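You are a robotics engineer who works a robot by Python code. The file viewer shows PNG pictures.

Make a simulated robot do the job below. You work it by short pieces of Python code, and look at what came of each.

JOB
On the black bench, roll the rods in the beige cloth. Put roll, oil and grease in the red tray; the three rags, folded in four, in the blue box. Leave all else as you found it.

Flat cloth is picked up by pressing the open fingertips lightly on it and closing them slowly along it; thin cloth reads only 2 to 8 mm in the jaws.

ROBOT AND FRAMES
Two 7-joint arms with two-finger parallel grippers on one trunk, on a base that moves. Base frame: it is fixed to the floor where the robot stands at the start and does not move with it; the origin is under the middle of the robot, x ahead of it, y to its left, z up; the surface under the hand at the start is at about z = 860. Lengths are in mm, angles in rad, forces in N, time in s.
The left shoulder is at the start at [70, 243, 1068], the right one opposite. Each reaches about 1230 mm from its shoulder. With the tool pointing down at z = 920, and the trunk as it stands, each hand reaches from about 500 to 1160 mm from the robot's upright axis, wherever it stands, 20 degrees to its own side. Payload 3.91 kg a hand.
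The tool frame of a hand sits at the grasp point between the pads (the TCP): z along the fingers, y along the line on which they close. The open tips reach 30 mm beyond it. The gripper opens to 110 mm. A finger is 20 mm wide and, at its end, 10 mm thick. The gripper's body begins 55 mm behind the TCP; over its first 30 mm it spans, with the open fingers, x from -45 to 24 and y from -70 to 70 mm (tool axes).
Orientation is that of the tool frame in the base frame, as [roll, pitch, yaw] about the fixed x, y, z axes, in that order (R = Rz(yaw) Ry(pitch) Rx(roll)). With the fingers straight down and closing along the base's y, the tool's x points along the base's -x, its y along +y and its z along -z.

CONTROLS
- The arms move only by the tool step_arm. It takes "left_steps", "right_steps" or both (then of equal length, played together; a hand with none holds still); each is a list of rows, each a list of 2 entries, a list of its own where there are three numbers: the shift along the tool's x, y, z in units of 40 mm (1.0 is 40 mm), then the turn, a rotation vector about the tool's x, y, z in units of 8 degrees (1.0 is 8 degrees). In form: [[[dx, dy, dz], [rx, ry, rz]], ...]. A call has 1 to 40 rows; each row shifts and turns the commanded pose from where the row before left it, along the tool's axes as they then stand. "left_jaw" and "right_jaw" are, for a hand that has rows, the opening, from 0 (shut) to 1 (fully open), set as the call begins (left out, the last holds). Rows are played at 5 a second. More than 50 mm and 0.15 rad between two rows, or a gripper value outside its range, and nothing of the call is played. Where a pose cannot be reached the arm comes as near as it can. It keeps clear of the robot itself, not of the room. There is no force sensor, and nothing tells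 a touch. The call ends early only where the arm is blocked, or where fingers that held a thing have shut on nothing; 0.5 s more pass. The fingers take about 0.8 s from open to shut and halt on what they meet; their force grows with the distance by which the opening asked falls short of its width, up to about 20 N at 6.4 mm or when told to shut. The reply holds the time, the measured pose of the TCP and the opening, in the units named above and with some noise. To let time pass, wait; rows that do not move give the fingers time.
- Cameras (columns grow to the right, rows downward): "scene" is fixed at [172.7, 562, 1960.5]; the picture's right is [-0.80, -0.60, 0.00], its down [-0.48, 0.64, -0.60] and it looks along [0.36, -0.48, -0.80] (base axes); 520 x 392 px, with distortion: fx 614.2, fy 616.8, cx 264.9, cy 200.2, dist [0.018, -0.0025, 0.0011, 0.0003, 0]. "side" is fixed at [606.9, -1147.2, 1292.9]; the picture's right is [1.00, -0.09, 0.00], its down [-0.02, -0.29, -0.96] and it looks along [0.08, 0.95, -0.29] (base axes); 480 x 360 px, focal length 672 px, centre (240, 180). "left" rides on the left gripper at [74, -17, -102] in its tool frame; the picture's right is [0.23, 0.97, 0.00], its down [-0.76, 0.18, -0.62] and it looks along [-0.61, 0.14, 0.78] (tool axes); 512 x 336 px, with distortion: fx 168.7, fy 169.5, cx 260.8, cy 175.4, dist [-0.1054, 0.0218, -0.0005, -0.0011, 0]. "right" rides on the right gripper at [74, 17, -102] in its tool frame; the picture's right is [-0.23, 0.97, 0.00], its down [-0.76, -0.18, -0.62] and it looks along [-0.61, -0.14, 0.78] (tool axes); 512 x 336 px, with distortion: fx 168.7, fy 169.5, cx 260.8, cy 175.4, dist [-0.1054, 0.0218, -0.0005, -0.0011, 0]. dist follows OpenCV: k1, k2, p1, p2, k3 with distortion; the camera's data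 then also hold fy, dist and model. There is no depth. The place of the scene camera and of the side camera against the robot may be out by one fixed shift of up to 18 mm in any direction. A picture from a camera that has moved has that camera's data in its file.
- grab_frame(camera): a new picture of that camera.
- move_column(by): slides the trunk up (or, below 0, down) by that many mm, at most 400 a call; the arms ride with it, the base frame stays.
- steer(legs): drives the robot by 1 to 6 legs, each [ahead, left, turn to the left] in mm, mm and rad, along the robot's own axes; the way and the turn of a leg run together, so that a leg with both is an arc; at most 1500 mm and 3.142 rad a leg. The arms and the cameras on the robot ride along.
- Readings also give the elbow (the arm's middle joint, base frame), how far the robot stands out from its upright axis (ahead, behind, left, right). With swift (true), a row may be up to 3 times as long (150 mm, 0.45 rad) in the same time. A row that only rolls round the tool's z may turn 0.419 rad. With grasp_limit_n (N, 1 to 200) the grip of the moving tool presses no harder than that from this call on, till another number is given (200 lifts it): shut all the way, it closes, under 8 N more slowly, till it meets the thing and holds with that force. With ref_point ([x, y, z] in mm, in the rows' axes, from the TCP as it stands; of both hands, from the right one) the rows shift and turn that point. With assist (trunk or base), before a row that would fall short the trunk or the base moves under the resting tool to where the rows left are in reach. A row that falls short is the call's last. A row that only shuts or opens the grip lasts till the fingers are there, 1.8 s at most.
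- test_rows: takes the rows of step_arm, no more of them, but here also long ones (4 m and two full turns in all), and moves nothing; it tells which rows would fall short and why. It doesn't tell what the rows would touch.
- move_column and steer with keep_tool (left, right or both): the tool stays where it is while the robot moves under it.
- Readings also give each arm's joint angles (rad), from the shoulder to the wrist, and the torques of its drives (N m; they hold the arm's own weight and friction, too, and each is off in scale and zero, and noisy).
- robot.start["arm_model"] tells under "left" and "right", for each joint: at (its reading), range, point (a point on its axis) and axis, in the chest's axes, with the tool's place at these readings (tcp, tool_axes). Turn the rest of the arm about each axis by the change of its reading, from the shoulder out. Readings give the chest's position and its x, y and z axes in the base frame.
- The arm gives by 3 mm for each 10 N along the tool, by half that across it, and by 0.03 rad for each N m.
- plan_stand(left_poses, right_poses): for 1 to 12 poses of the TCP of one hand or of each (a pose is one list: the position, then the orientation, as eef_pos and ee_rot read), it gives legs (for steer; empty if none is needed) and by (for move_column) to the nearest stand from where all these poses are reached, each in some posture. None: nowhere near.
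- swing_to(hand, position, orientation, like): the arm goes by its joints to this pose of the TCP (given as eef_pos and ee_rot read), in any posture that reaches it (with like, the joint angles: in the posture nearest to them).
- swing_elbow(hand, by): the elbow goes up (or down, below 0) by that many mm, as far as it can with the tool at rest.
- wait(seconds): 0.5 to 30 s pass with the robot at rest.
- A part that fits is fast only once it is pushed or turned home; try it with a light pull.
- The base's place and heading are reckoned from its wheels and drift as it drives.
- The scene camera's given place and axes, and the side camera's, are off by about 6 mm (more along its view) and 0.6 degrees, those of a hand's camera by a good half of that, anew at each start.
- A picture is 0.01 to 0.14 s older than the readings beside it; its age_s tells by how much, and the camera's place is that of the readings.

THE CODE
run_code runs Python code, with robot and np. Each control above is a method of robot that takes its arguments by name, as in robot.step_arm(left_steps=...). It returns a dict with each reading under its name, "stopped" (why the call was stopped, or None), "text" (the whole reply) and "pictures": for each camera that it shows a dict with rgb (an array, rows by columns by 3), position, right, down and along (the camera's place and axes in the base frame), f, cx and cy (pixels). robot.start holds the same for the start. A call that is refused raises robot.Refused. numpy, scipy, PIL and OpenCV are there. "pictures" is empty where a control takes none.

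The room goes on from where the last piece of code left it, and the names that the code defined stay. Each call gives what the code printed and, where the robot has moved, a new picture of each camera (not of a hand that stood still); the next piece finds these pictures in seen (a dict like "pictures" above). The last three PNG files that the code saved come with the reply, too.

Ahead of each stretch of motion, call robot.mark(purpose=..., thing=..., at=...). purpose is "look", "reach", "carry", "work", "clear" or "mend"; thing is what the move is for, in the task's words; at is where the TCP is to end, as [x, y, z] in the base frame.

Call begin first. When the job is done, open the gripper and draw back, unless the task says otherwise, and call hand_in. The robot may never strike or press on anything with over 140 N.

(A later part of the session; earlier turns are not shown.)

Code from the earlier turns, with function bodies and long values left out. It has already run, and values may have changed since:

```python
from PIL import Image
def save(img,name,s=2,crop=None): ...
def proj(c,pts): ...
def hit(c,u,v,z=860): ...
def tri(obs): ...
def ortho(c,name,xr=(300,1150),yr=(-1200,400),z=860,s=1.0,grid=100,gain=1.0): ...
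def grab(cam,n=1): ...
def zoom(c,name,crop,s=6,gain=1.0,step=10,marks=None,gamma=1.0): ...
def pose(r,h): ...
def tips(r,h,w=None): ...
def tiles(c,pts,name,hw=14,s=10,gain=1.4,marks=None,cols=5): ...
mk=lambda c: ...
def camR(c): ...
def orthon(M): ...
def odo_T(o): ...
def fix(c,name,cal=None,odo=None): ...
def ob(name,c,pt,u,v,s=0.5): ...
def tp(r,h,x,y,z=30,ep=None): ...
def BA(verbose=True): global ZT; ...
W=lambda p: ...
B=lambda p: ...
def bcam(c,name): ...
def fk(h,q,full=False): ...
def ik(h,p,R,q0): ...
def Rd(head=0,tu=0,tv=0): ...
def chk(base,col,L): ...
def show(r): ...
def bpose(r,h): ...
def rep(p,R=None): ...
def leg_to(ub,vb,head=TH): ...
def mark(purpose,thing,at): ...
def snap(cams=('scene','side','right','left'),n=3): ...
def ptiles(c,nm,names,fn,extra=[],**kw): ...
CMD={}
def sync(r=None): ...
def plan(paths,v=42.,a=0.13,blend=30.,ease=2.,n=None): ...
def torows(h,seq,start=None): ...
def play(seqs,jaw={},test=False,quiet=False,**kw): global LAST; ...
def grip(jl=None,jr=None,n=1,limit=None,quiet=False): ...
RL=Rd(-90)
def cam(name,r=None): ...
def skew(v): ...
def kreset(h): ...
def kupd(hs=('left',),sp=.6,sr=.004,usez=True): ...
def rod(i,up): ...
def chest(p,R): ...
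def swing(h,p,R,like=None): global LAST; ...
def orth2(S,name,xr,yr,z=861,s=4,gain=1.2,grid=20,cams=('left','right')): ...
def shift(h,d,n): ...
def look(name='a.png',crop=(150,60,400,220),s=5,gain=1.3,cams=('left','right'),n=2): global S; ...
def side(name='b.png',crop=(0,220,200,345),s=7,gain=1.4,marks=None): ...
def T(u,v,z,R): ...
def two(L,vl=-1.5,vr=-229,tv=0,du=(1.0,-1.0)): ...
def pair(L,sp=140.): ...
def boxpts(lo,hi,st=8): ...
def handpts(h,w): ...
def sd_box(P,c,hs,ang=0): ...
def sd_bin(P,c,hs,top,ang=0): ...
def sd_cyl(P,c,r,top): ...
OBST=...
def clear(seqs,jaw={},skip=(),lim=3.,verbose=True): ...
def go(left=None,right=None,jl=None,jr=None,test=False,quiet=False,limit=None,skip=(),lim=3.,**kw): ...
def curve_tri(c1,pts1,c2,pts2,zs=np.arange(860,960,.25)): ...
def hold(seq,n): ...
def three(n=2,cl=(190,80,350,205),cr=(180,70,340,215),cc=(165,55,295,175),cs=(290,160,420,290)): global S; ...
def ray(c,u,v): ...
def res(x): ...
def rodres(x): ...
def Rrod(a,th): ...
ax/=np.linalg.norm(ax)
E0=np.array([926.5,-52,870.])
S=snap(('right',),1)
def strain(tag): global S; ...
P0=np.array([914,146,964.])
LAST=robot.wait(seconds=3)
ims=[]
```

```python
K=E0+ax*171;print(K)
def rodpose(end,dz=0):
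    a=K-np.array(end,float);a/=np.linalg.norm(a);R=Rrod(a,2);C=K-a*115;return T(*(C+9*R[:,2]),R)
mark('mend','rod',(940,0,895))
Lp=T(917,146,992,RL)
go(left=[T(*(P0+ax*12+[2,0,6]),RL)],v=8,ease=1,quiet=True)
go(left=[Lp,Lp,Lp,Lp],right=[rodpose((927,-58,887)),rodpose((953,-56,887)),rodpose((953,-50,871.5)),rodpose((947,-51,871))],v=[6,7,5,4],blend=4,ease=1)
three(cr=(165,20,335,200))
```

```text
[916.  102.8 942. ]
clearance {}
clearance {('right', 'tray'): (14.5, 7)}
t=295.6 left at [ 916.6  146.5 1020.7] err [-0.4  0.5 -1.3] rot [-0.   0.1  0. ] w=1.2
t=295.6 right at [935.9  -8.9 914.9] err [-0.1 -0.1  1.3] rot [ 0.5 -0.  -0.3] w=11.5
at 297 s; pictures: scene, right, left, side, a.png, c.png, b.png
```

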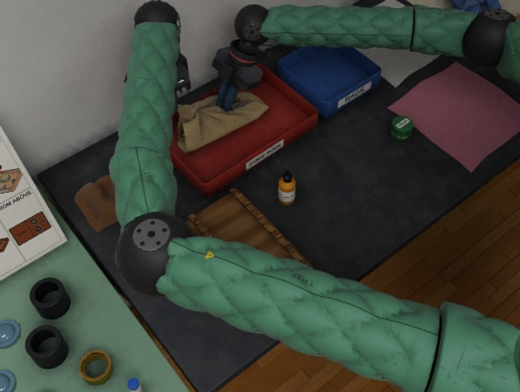

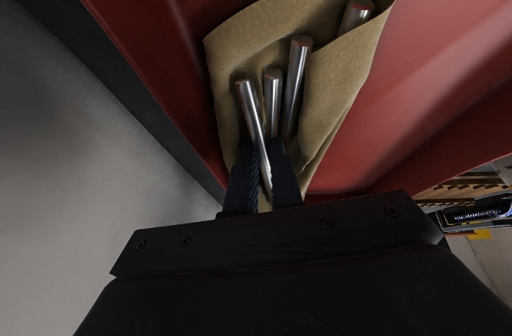

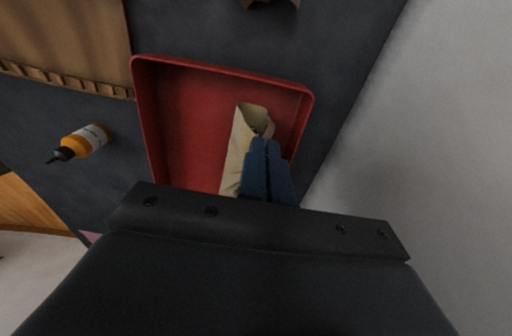

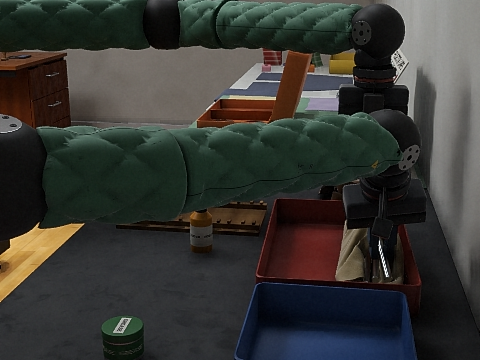

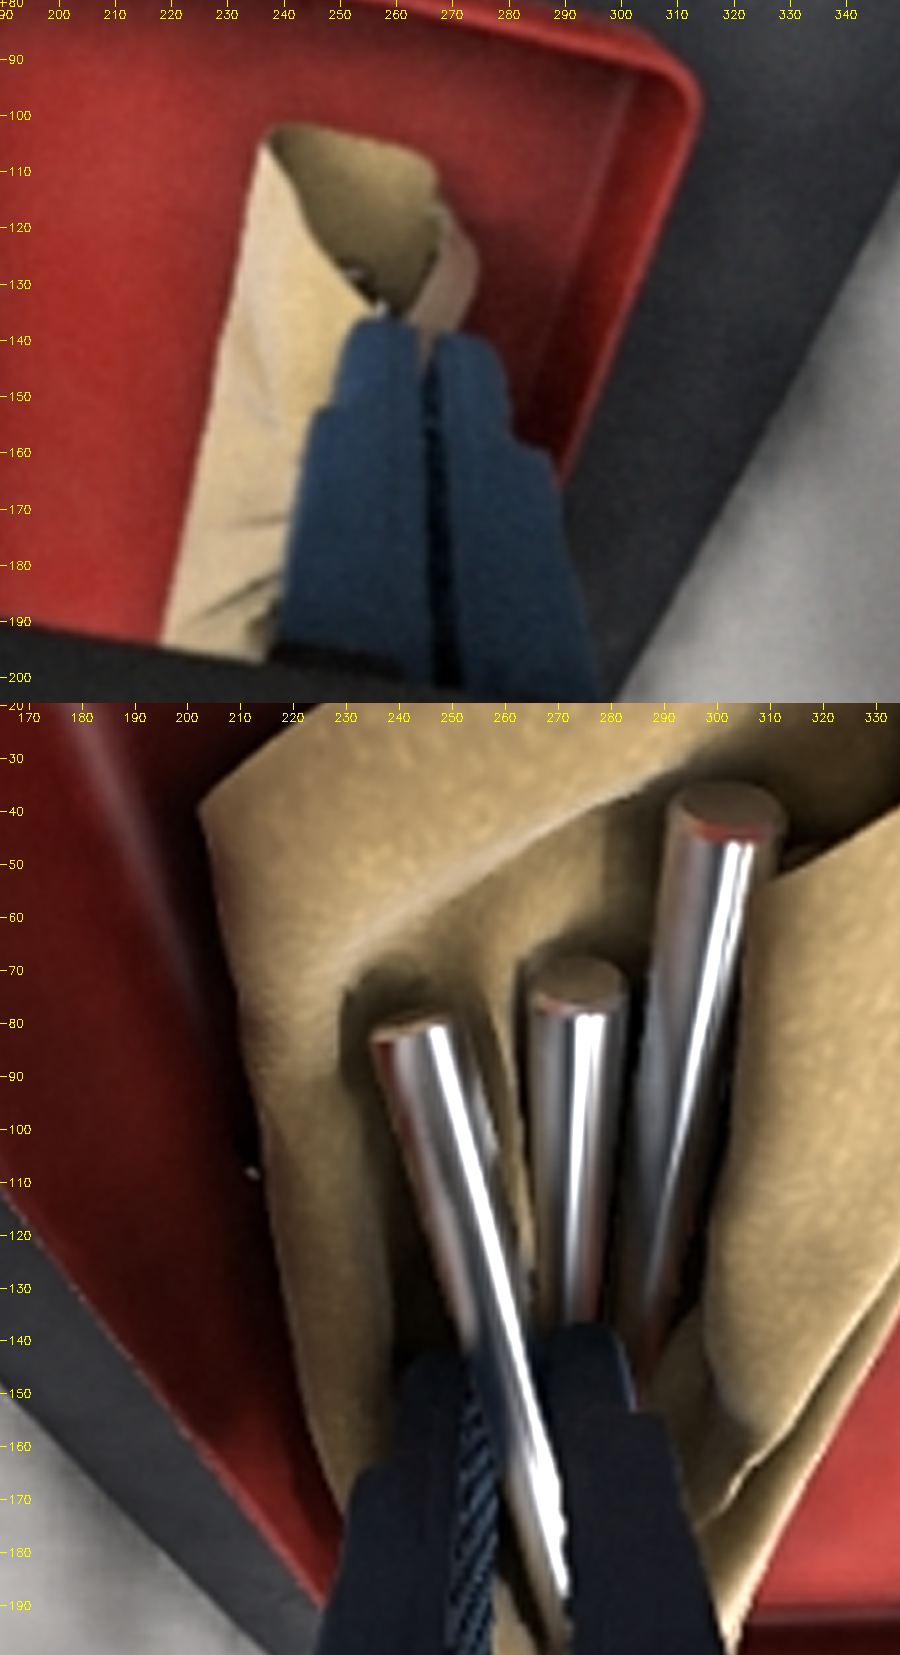

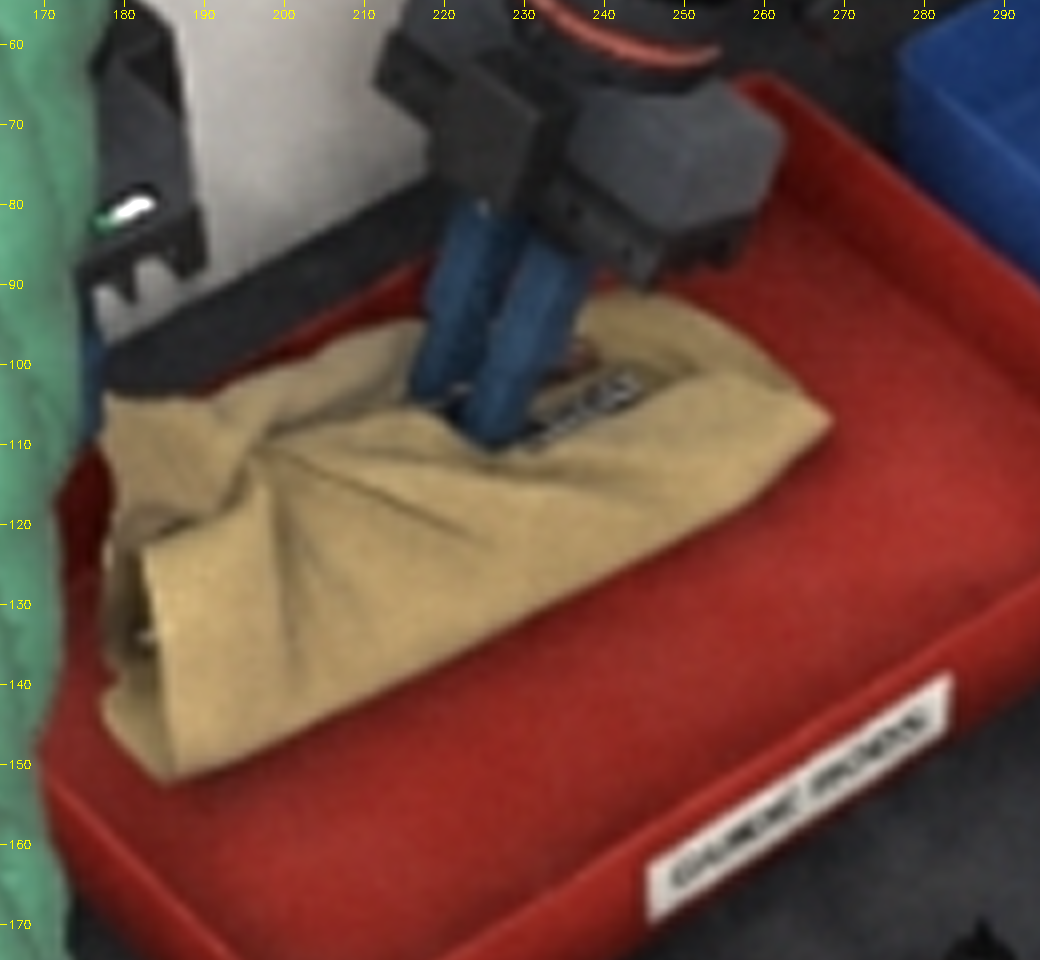

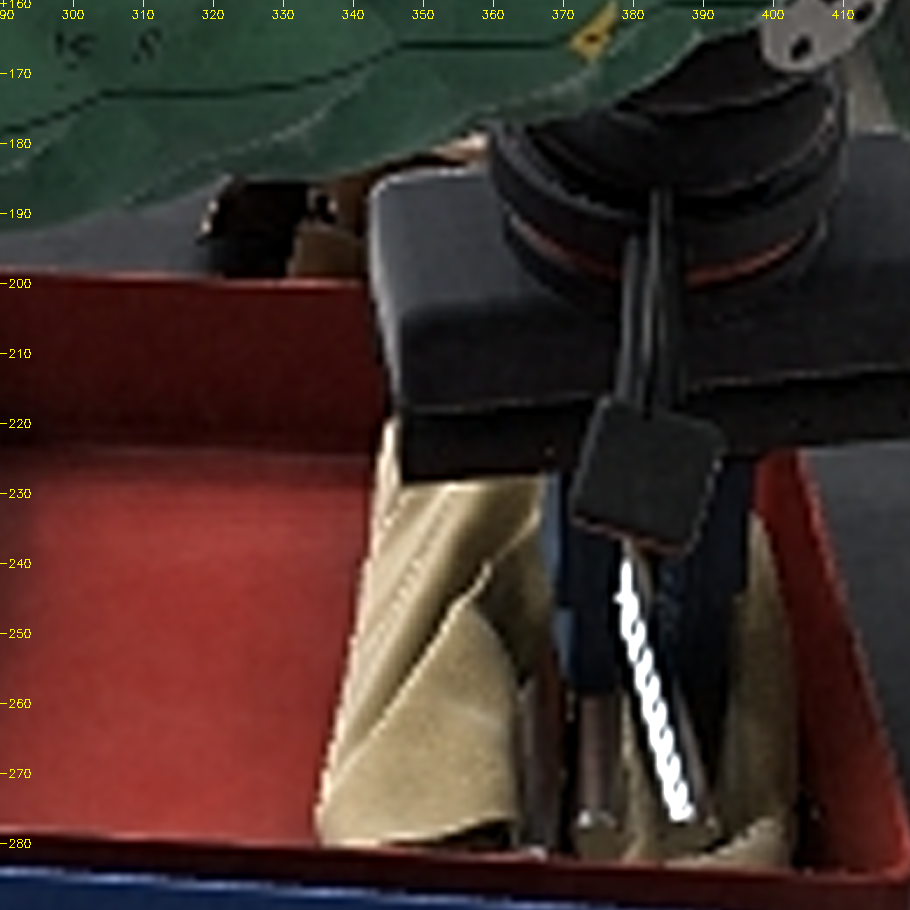

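```python
grip(jr=20,n=1,quiet=True)
p,R=CMD['right'];tip=p+R[:,2]*30
Rr=Rd(90,0,-15)
mark('mend','beige cloth',(903,-55,940))
go(right=[T(*(tip-R[:,2]*26),R),T(903,-48,912,Rr)],jr=24,v=14,blend=12,ease=1.5)
kupd(('right',))
S=snap(n=2)
zoom(S['right'],'a.png',(175,30,335,205),s=6,gain=1.8,step=10,gamma=.9)
zoom(S['side'],'b.png',(325,205,415,285),s=11,gain=1.7,step=5,gamma=.9)
zoom(S['scene'],'c.png',(172,80,280,160),s=11,gain=1.9,step=5)
```

```text
clearance {('right', 'tray'): (12.6, 0)}
t=300.0 right at [902.6 -56.4 941.3] err [-0.4 -0.6  0.3] rot [ 0.1  0.2 -0.2] w=24.0
at 301 s; pictures: scene, right, side, a.png, b.png, c.png
```

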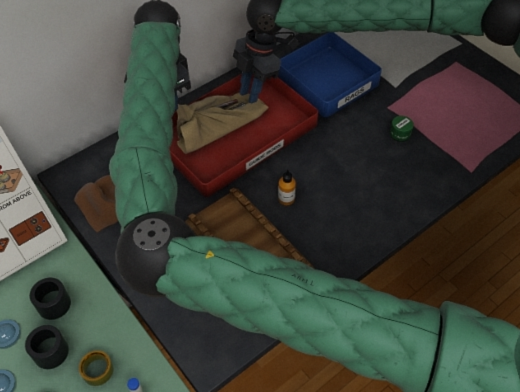

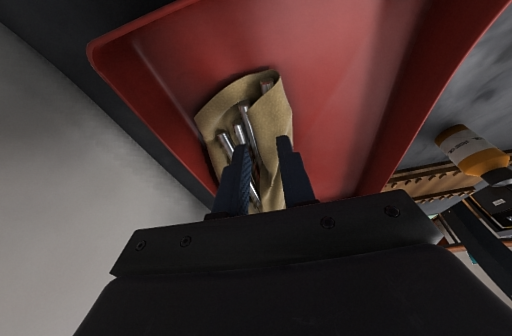

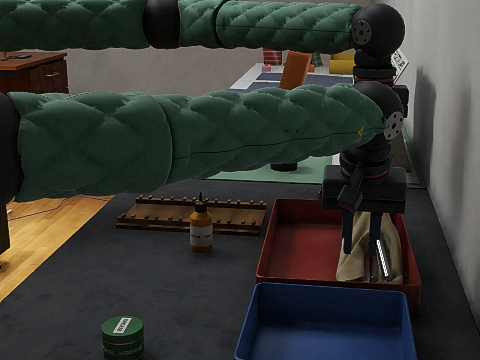

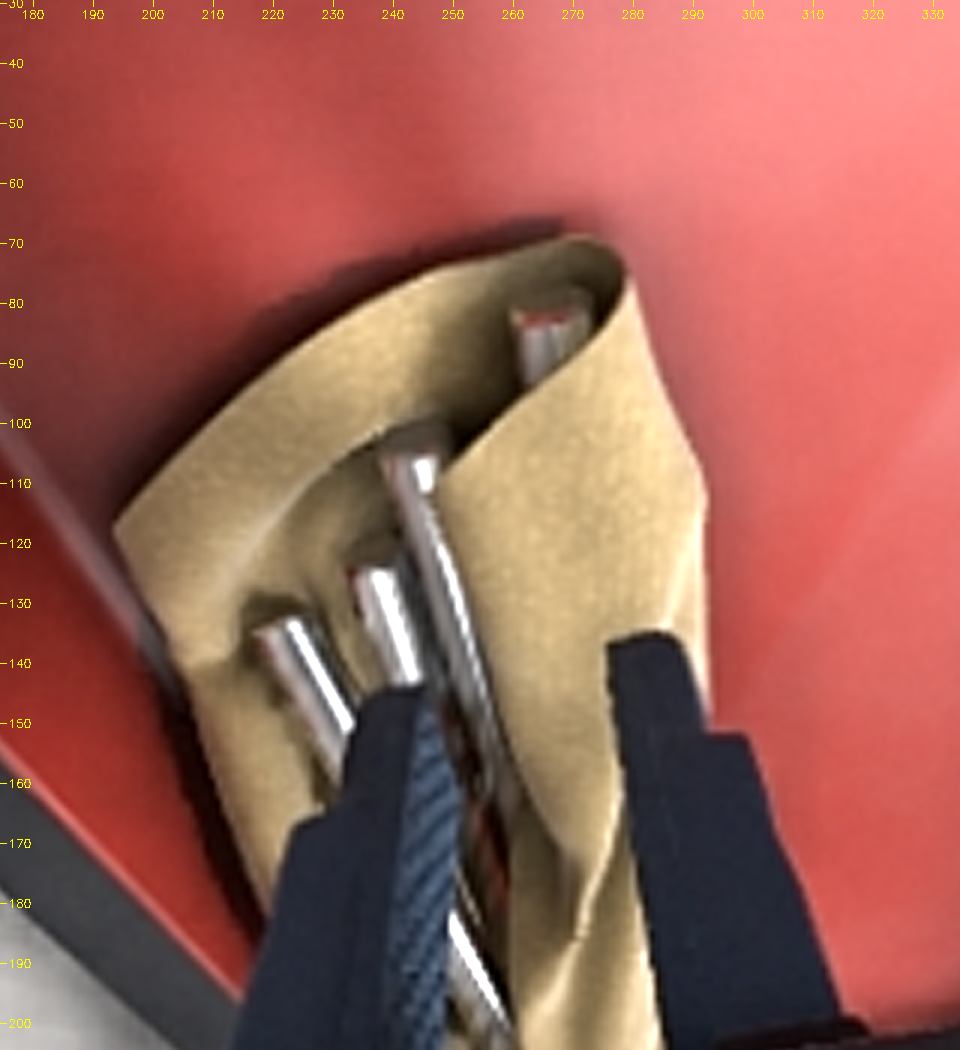

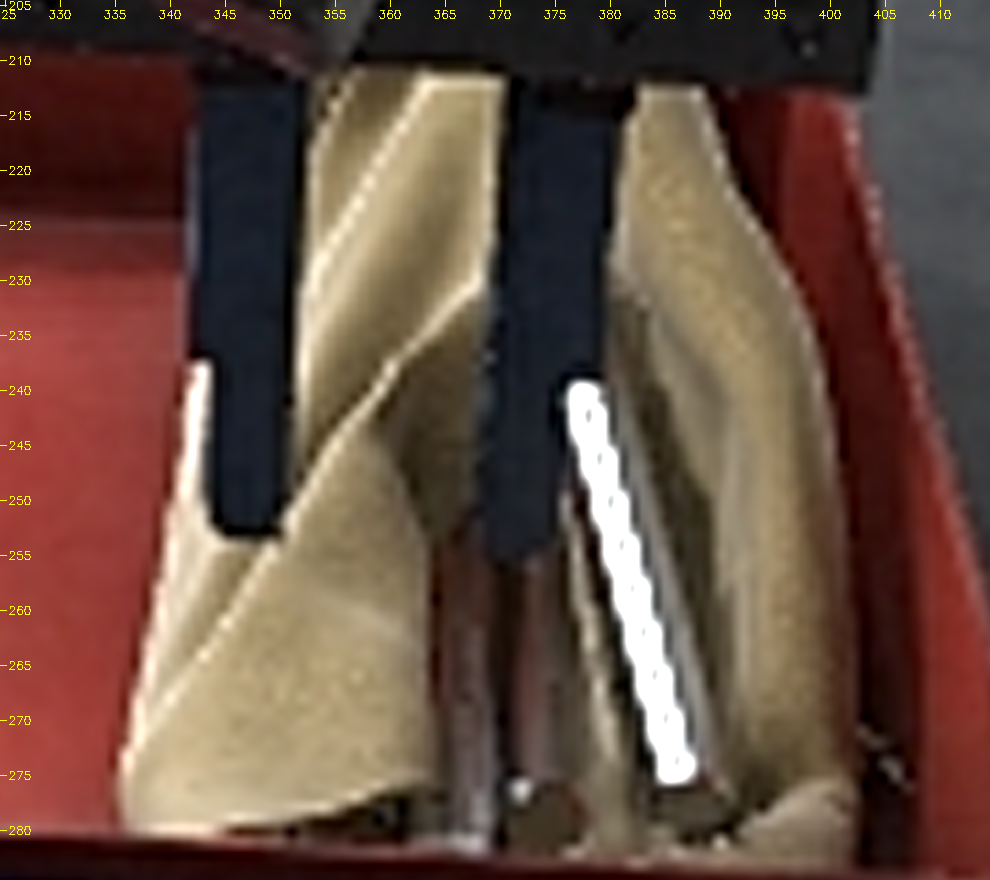

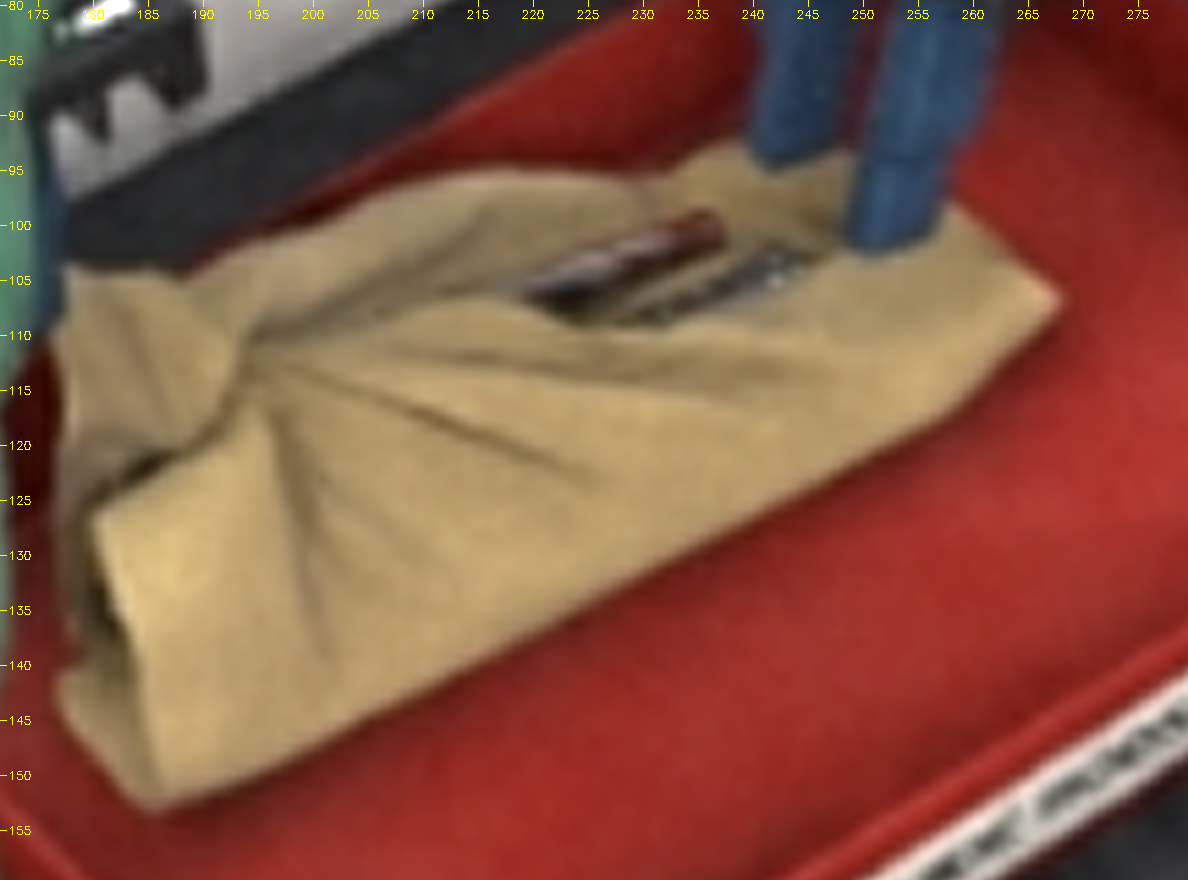

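```python
import inspect
print(OBST.keys())
for h in ('left','right'):
    p,R=bpose(LAST,h); print(h,p.round(1),(p+R[:,2]*30).round(1)); 
three()
```

```text
dict_keys(['tray', 'box', 'oil', 'grease', 'rack', 'wall', 'board'])
left [ 916.8  146.6 1020.9] [916.7 146.6 990.9]
right [902.6 -56.4 941.3] [902.6 -48.5 912.3]
at 302 s; pictures: a.png, c.png, b.png
```

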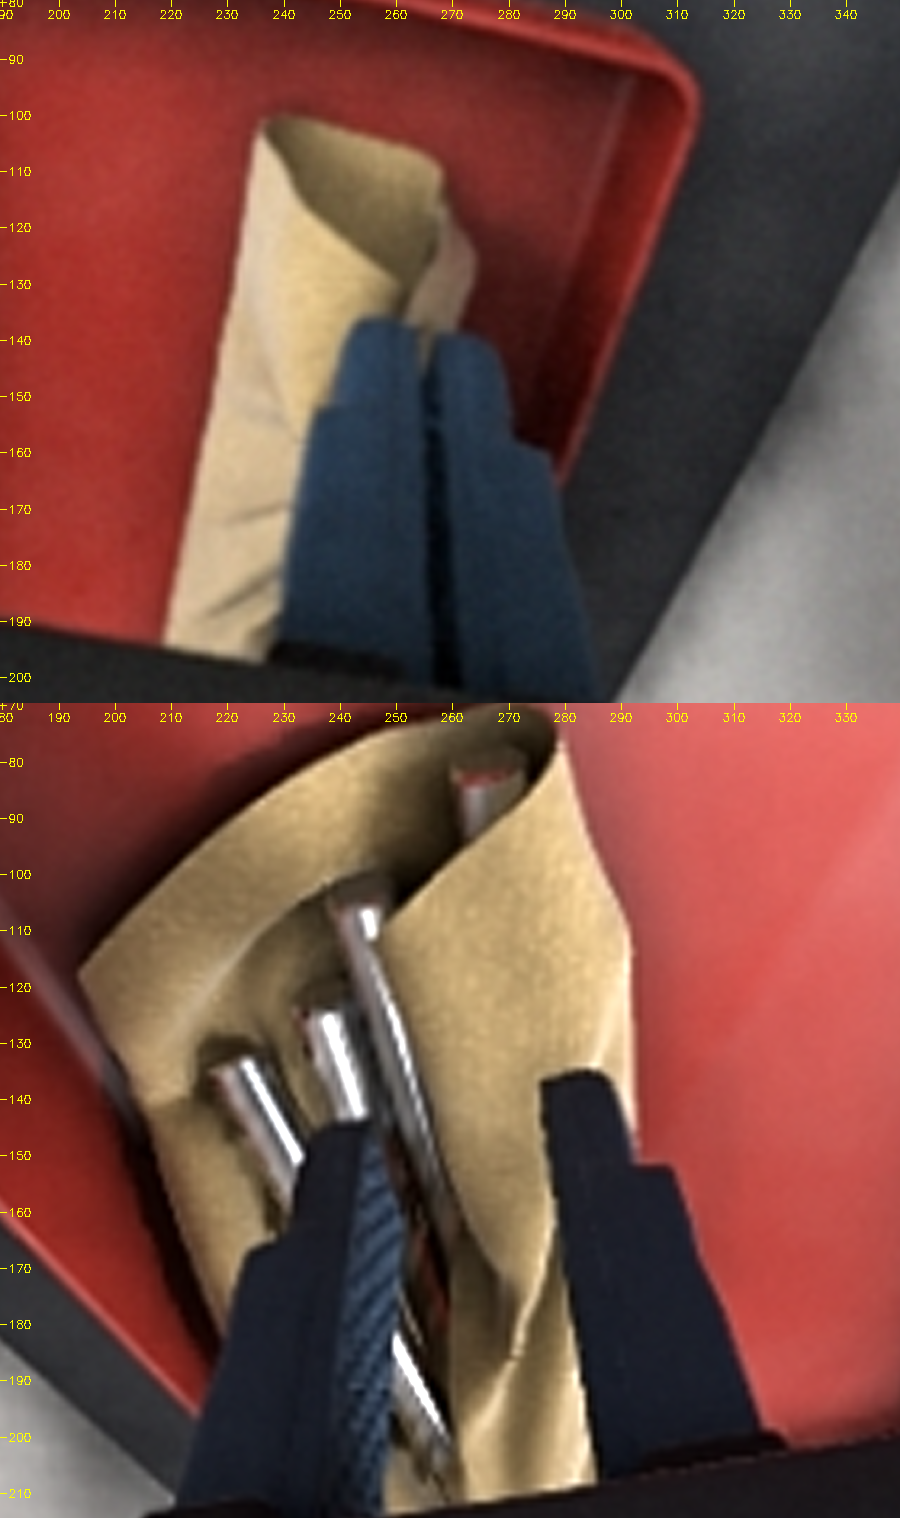

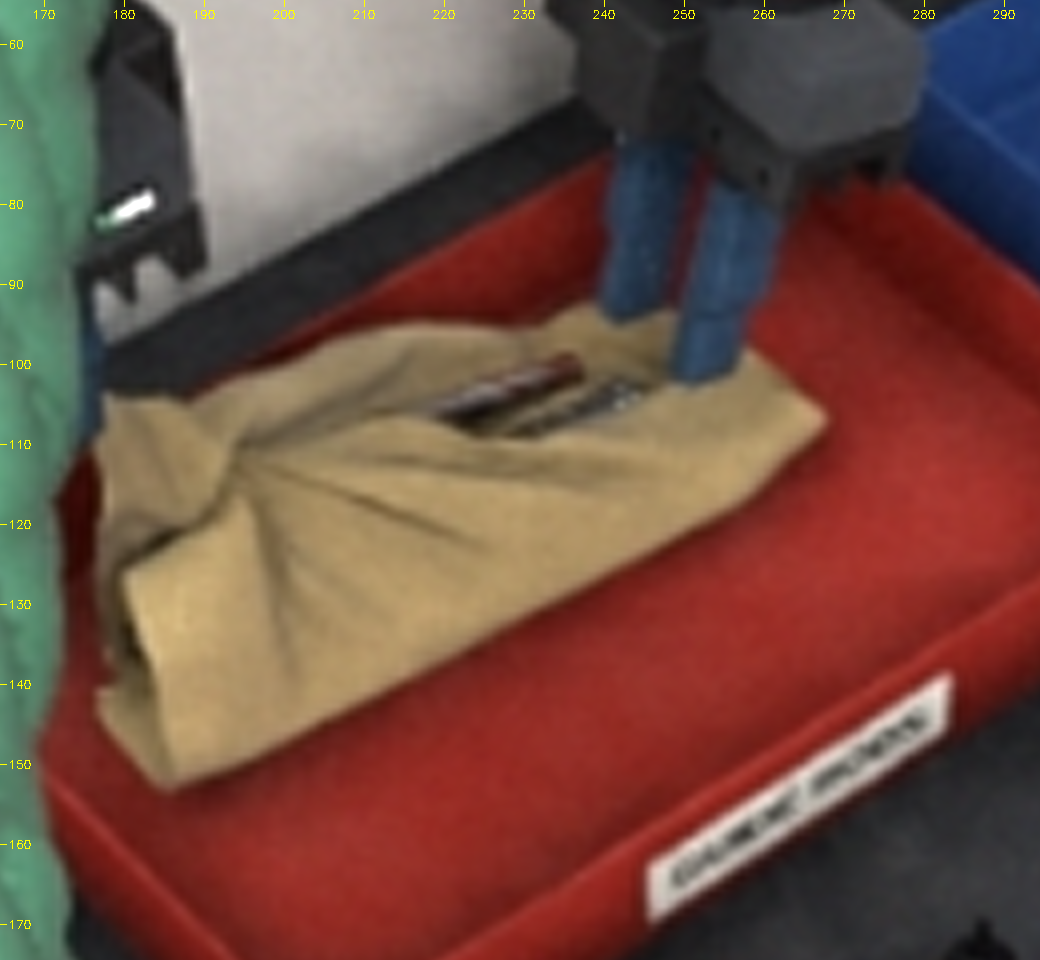

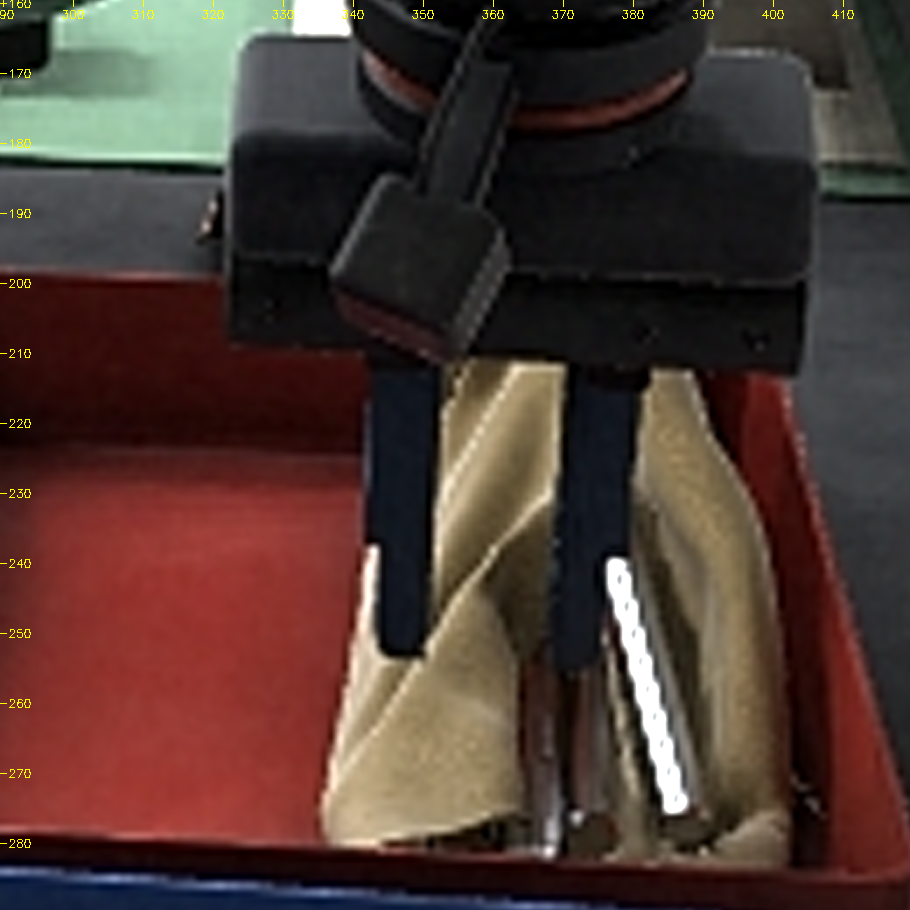

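```python
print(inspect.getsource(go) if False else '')
S=snap(n=5)
cr=bcam(S['right'],'right'); cl=bcam(S['left'],'left'); cs=bcam(S['side'],'side'); cc=bcam(S['scene'],'scene')
zoom(cr,'a.png',(180,60,310,220),s=7,gain=1.5,gamma=0.8)
ortho(cr,'b.png',xr=(820,1010),yr=(-140,60),z=872,s=5,grid=20,gain=1.3)
ortho(cc,'c.png',xr=(800,1010),yr=(-140,200),z=880,s=3.5,grid=20,gain=1.3)
```

```text
at 302 s; pictures: a.png, b.png, c.png
```

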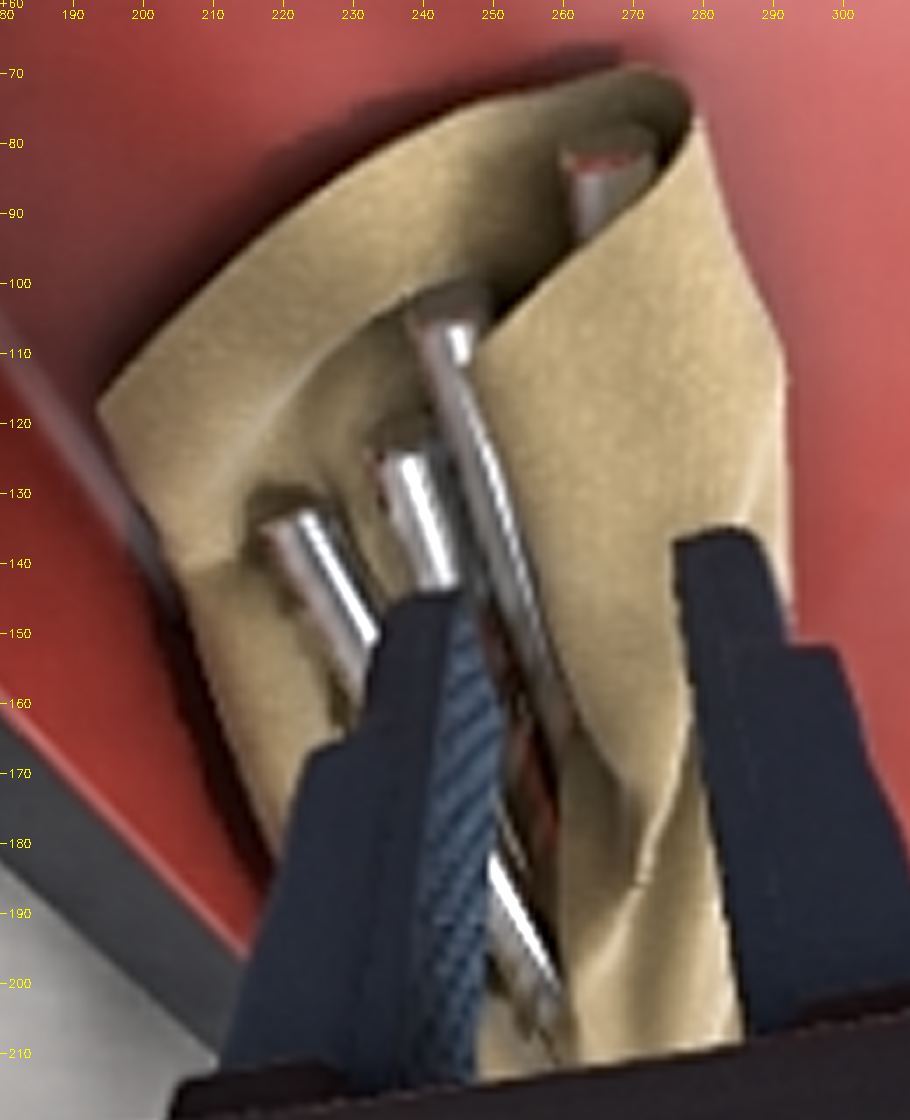

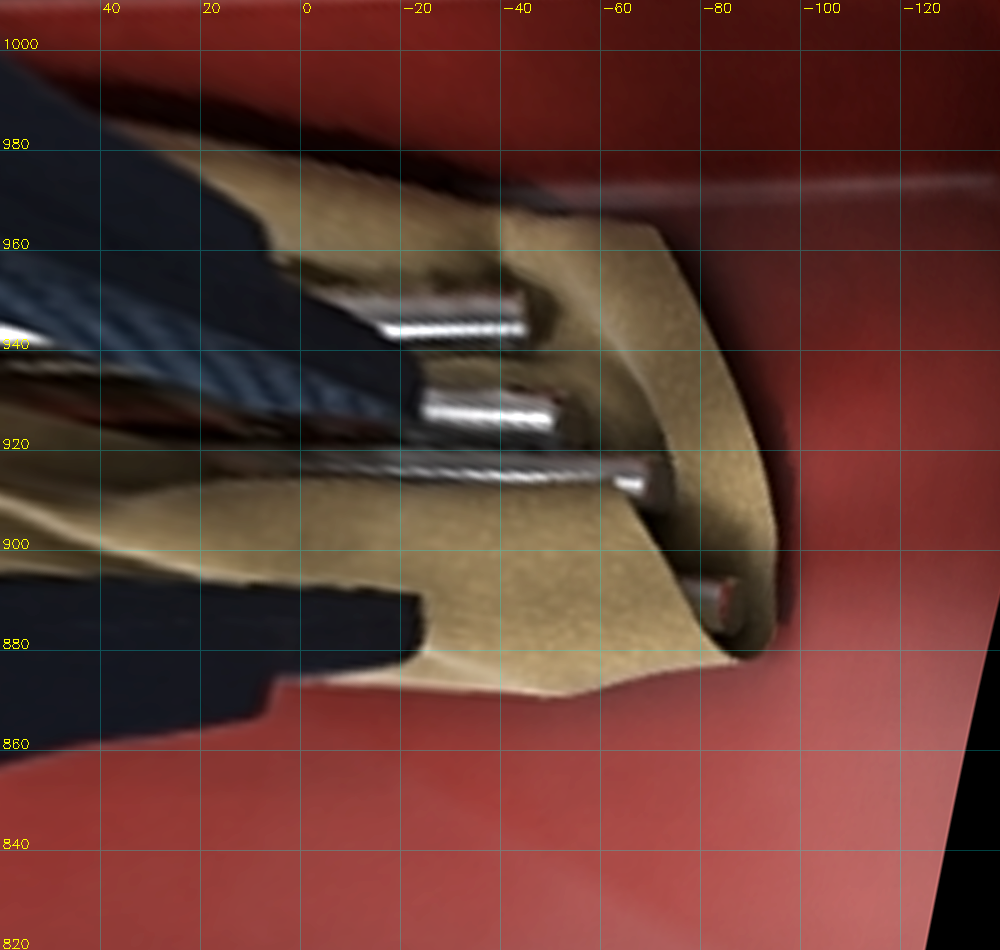

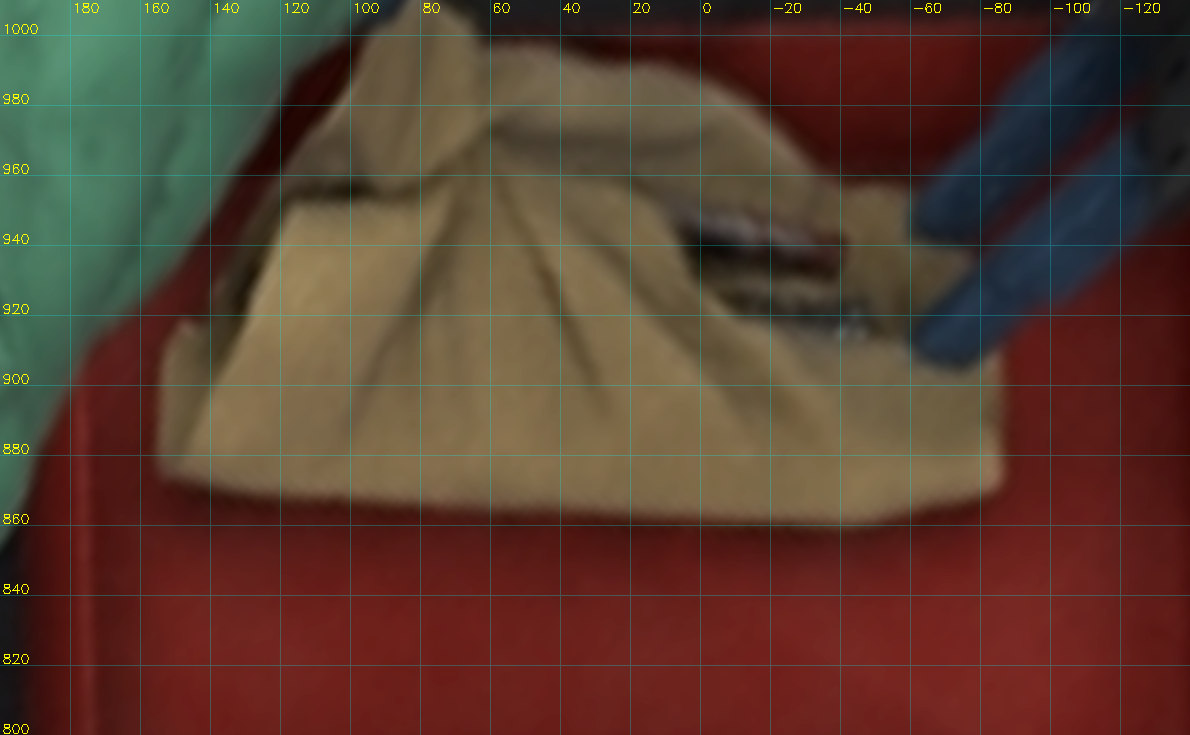

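```python
import dis,io
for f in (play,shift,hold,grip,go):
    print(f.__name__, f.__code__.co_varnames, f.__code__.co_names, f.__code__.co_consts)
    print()
print(CMD.keys(), [ (k,type(v)) for k,v in CMD.items()])
print(CMD['right'][0], bpose(LAST,'right')[0])
s_=shift('right',np.array([-12.,0,0]),3)
print(type(s_), s_[0] if isinstance(s_,list) else s_)
print(OBST)
```

```text
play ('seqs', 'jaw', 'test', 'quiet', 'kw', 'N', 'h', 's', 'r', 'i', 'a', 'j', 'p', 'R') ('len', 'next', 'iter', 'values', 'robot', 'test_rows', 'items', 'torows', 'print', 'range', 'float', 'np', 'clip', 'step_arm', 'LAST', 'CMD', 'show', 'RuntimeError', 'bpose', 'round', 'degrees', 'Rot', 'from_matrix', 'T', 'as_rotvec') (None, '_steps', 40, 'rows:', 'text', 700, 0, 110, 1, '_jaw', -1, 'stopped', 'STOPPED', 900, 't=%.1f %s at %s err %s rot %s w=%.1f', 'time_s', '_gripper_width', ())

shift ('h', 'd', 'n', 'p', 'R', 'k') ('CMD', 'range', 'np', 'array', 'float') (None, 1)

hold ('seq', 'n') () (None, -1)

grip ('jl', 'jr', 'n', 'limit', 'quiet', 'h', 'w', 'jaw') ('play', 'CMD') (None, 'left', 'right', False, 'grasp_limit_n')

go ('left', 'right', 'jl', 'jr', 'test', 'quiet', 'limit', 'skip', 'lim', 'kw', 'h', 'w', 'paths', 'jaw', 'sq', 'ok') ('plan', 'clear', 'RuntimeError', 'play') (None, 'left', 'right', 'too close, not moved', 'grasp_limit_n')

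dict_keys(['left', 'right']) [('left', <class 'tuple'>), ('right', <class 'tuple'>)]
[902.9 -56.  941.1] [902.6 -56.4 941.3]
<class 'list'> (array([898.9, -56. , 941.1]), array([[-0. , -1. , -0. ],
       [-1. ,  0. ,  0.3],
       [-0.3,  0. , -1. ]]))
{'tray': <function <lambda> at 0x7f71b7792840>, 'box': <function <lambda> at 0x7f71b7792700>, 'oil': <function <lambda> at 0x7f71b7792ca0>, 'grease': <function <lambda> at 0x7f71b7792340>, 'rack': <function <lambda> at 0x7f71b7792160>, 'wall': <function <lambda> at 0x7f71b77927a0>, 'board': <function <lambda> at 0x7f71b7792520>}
at 302 s; pictures: none, as the robot has not moved
```

```python
Rr=Rd(90,-2,-15)
mark('mend','beige cloth',(903,-54,910))
go(right=[T(903,-46,881,Rr)],v=12,skip=('tray',))
three()
```

```text
clearance {}
t=303.5 right at [901.9 -54.4 910.5] err [-0.  -0.6  0.5] rot [ 0.2  0.1 -0.2] w=23.8
at 304 s; pictures: scene, right, side, a.png, c.png, b.png
```

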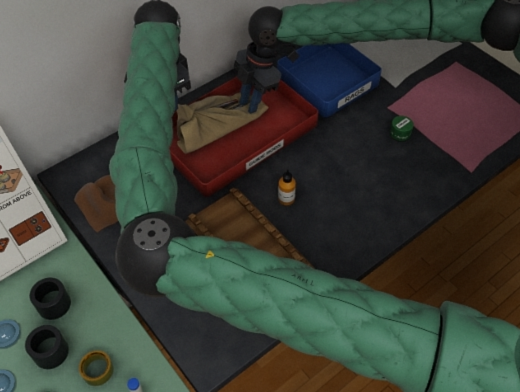

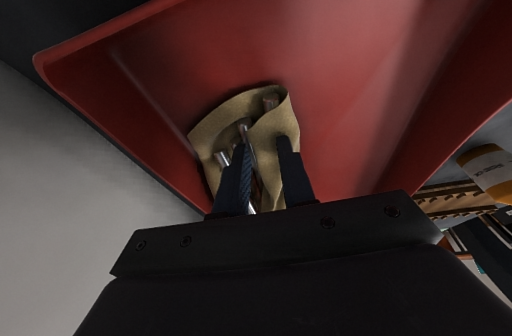

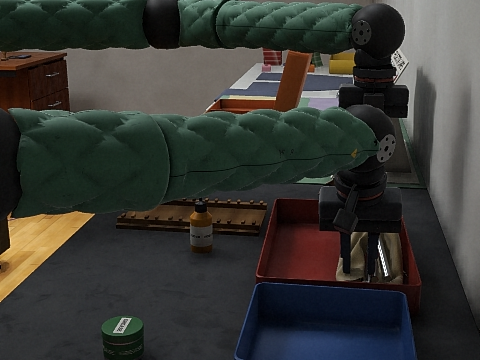

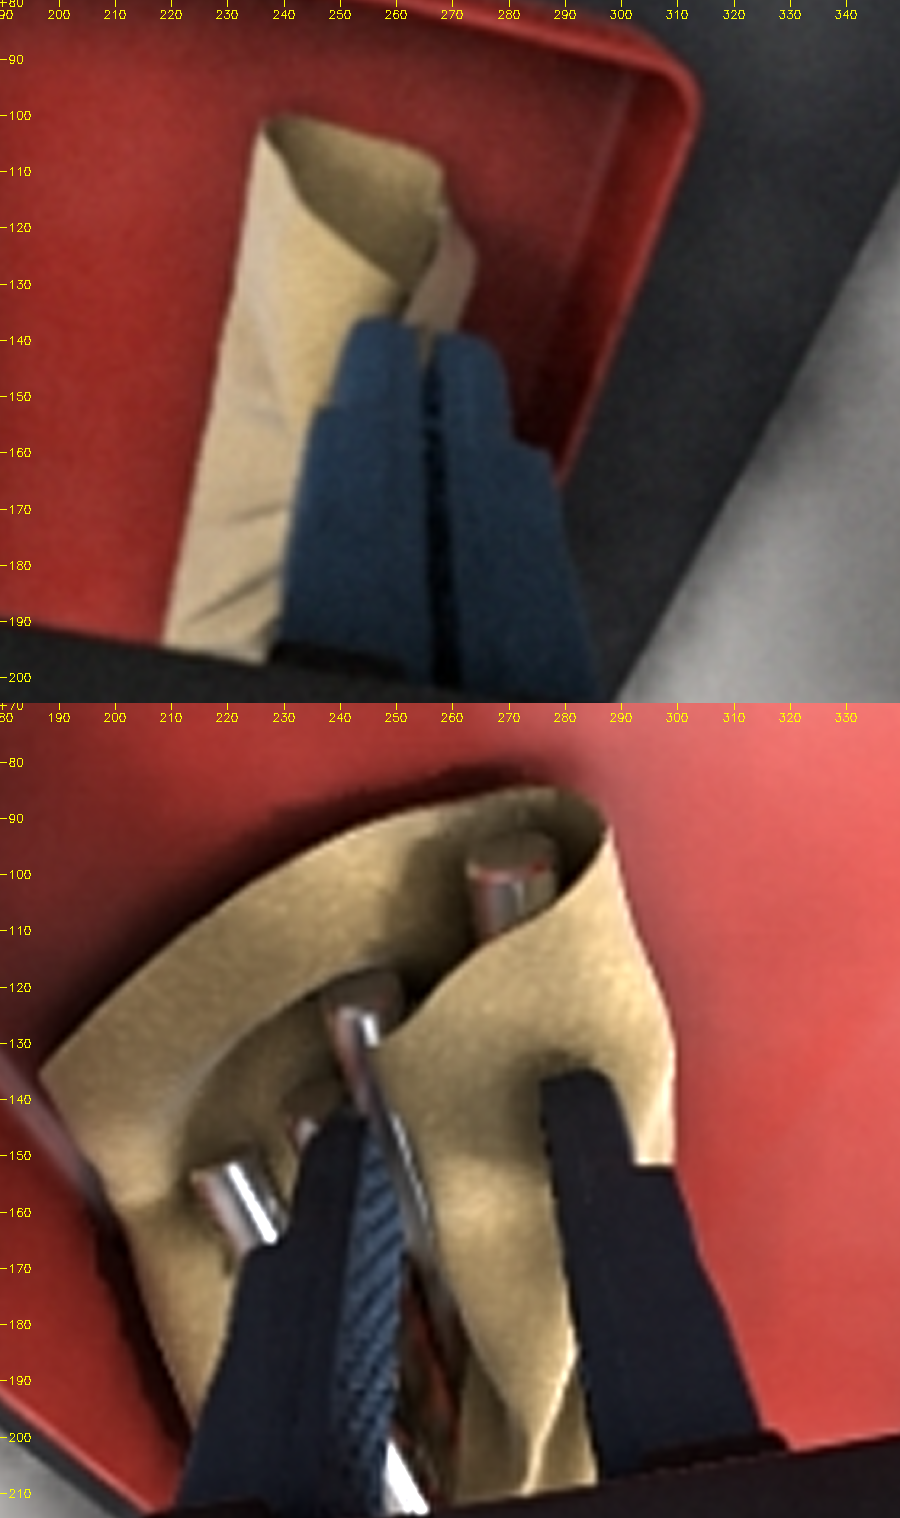

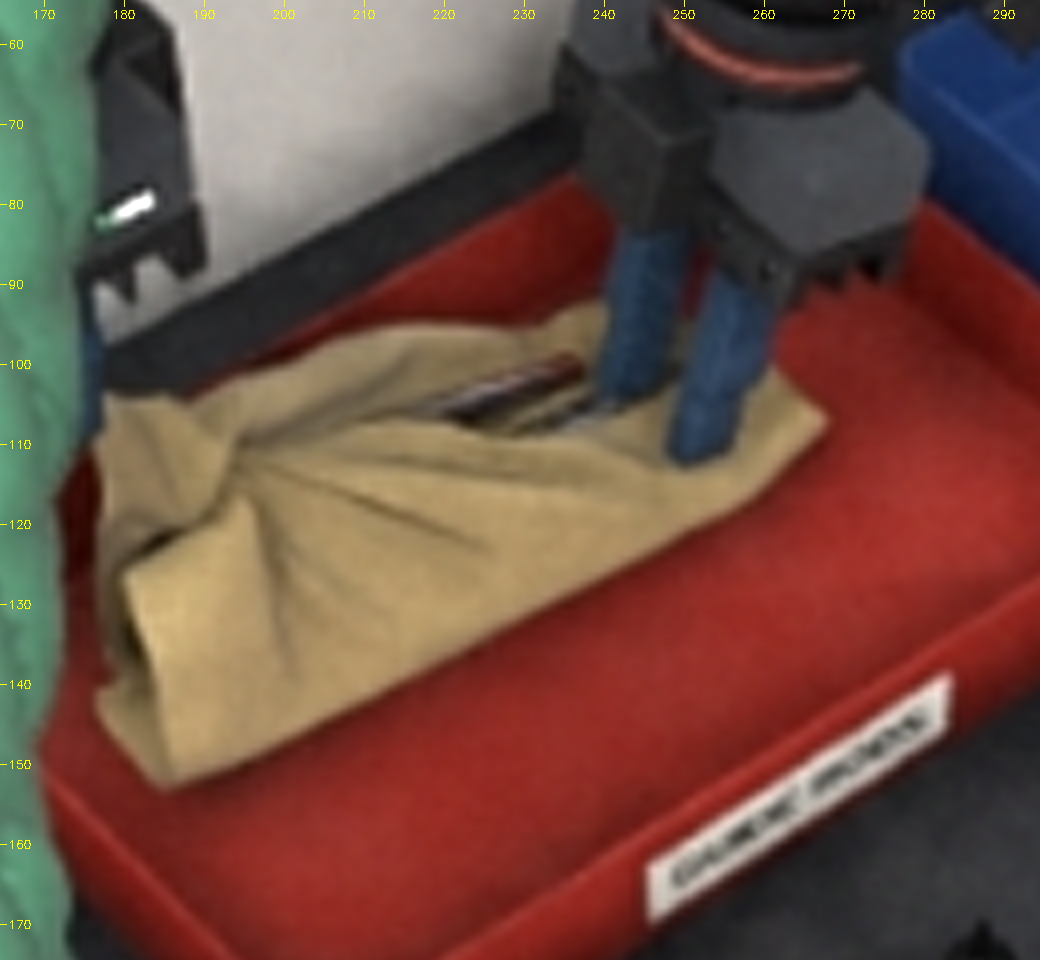

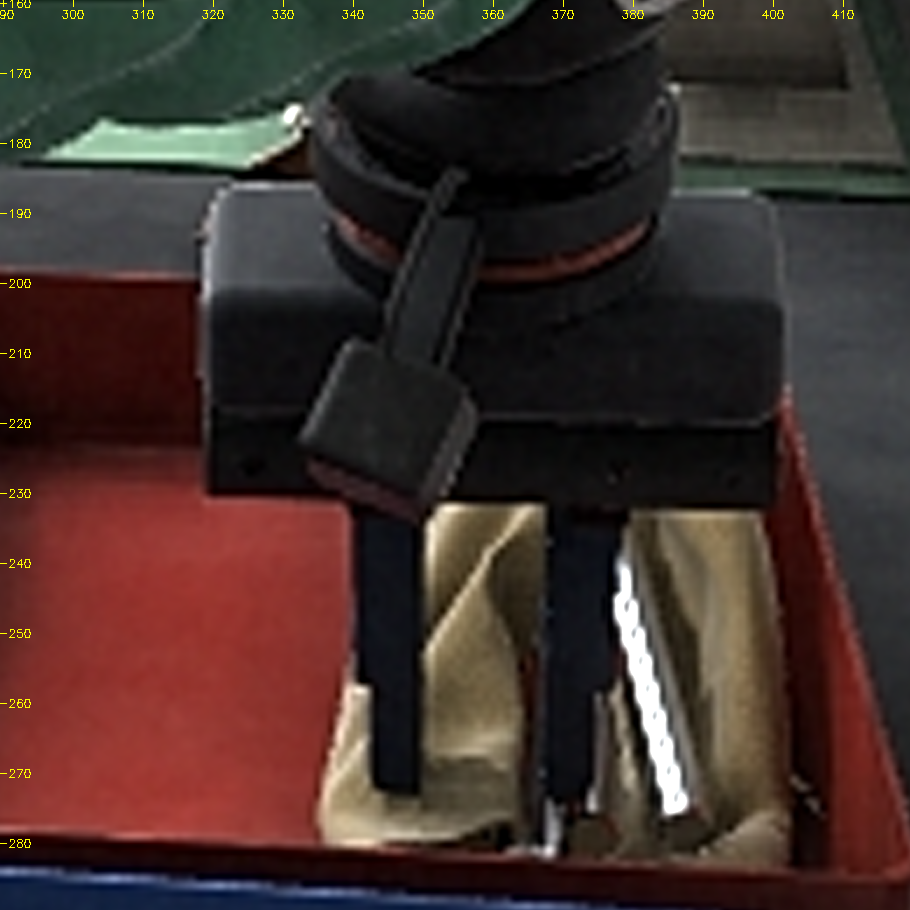

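```python
mark('mend','beige cloth',(893,-54,910))
sq=hold(shift('right',np.array([-10.,0,-0.6]),6),2)
play({'right':sq},jaw={'right':0},grasp_limit_n=7)
grip(jr=0,limit=200)
three()
```

```text
t=306.9 right at [891.6 -53.5 910. ] err [-0.4  0.3  0.6] rot [ 0.1  0.1 -0.1] w=2.0
t=307.5 right at [891.7 -52.8 909.9] err [-0.3  0.9  0.5] rot [ 0.   0.1 -0.1] w=2.0
at 308 s; pictures: scene, right, side, a.png, c.png, b.png
```

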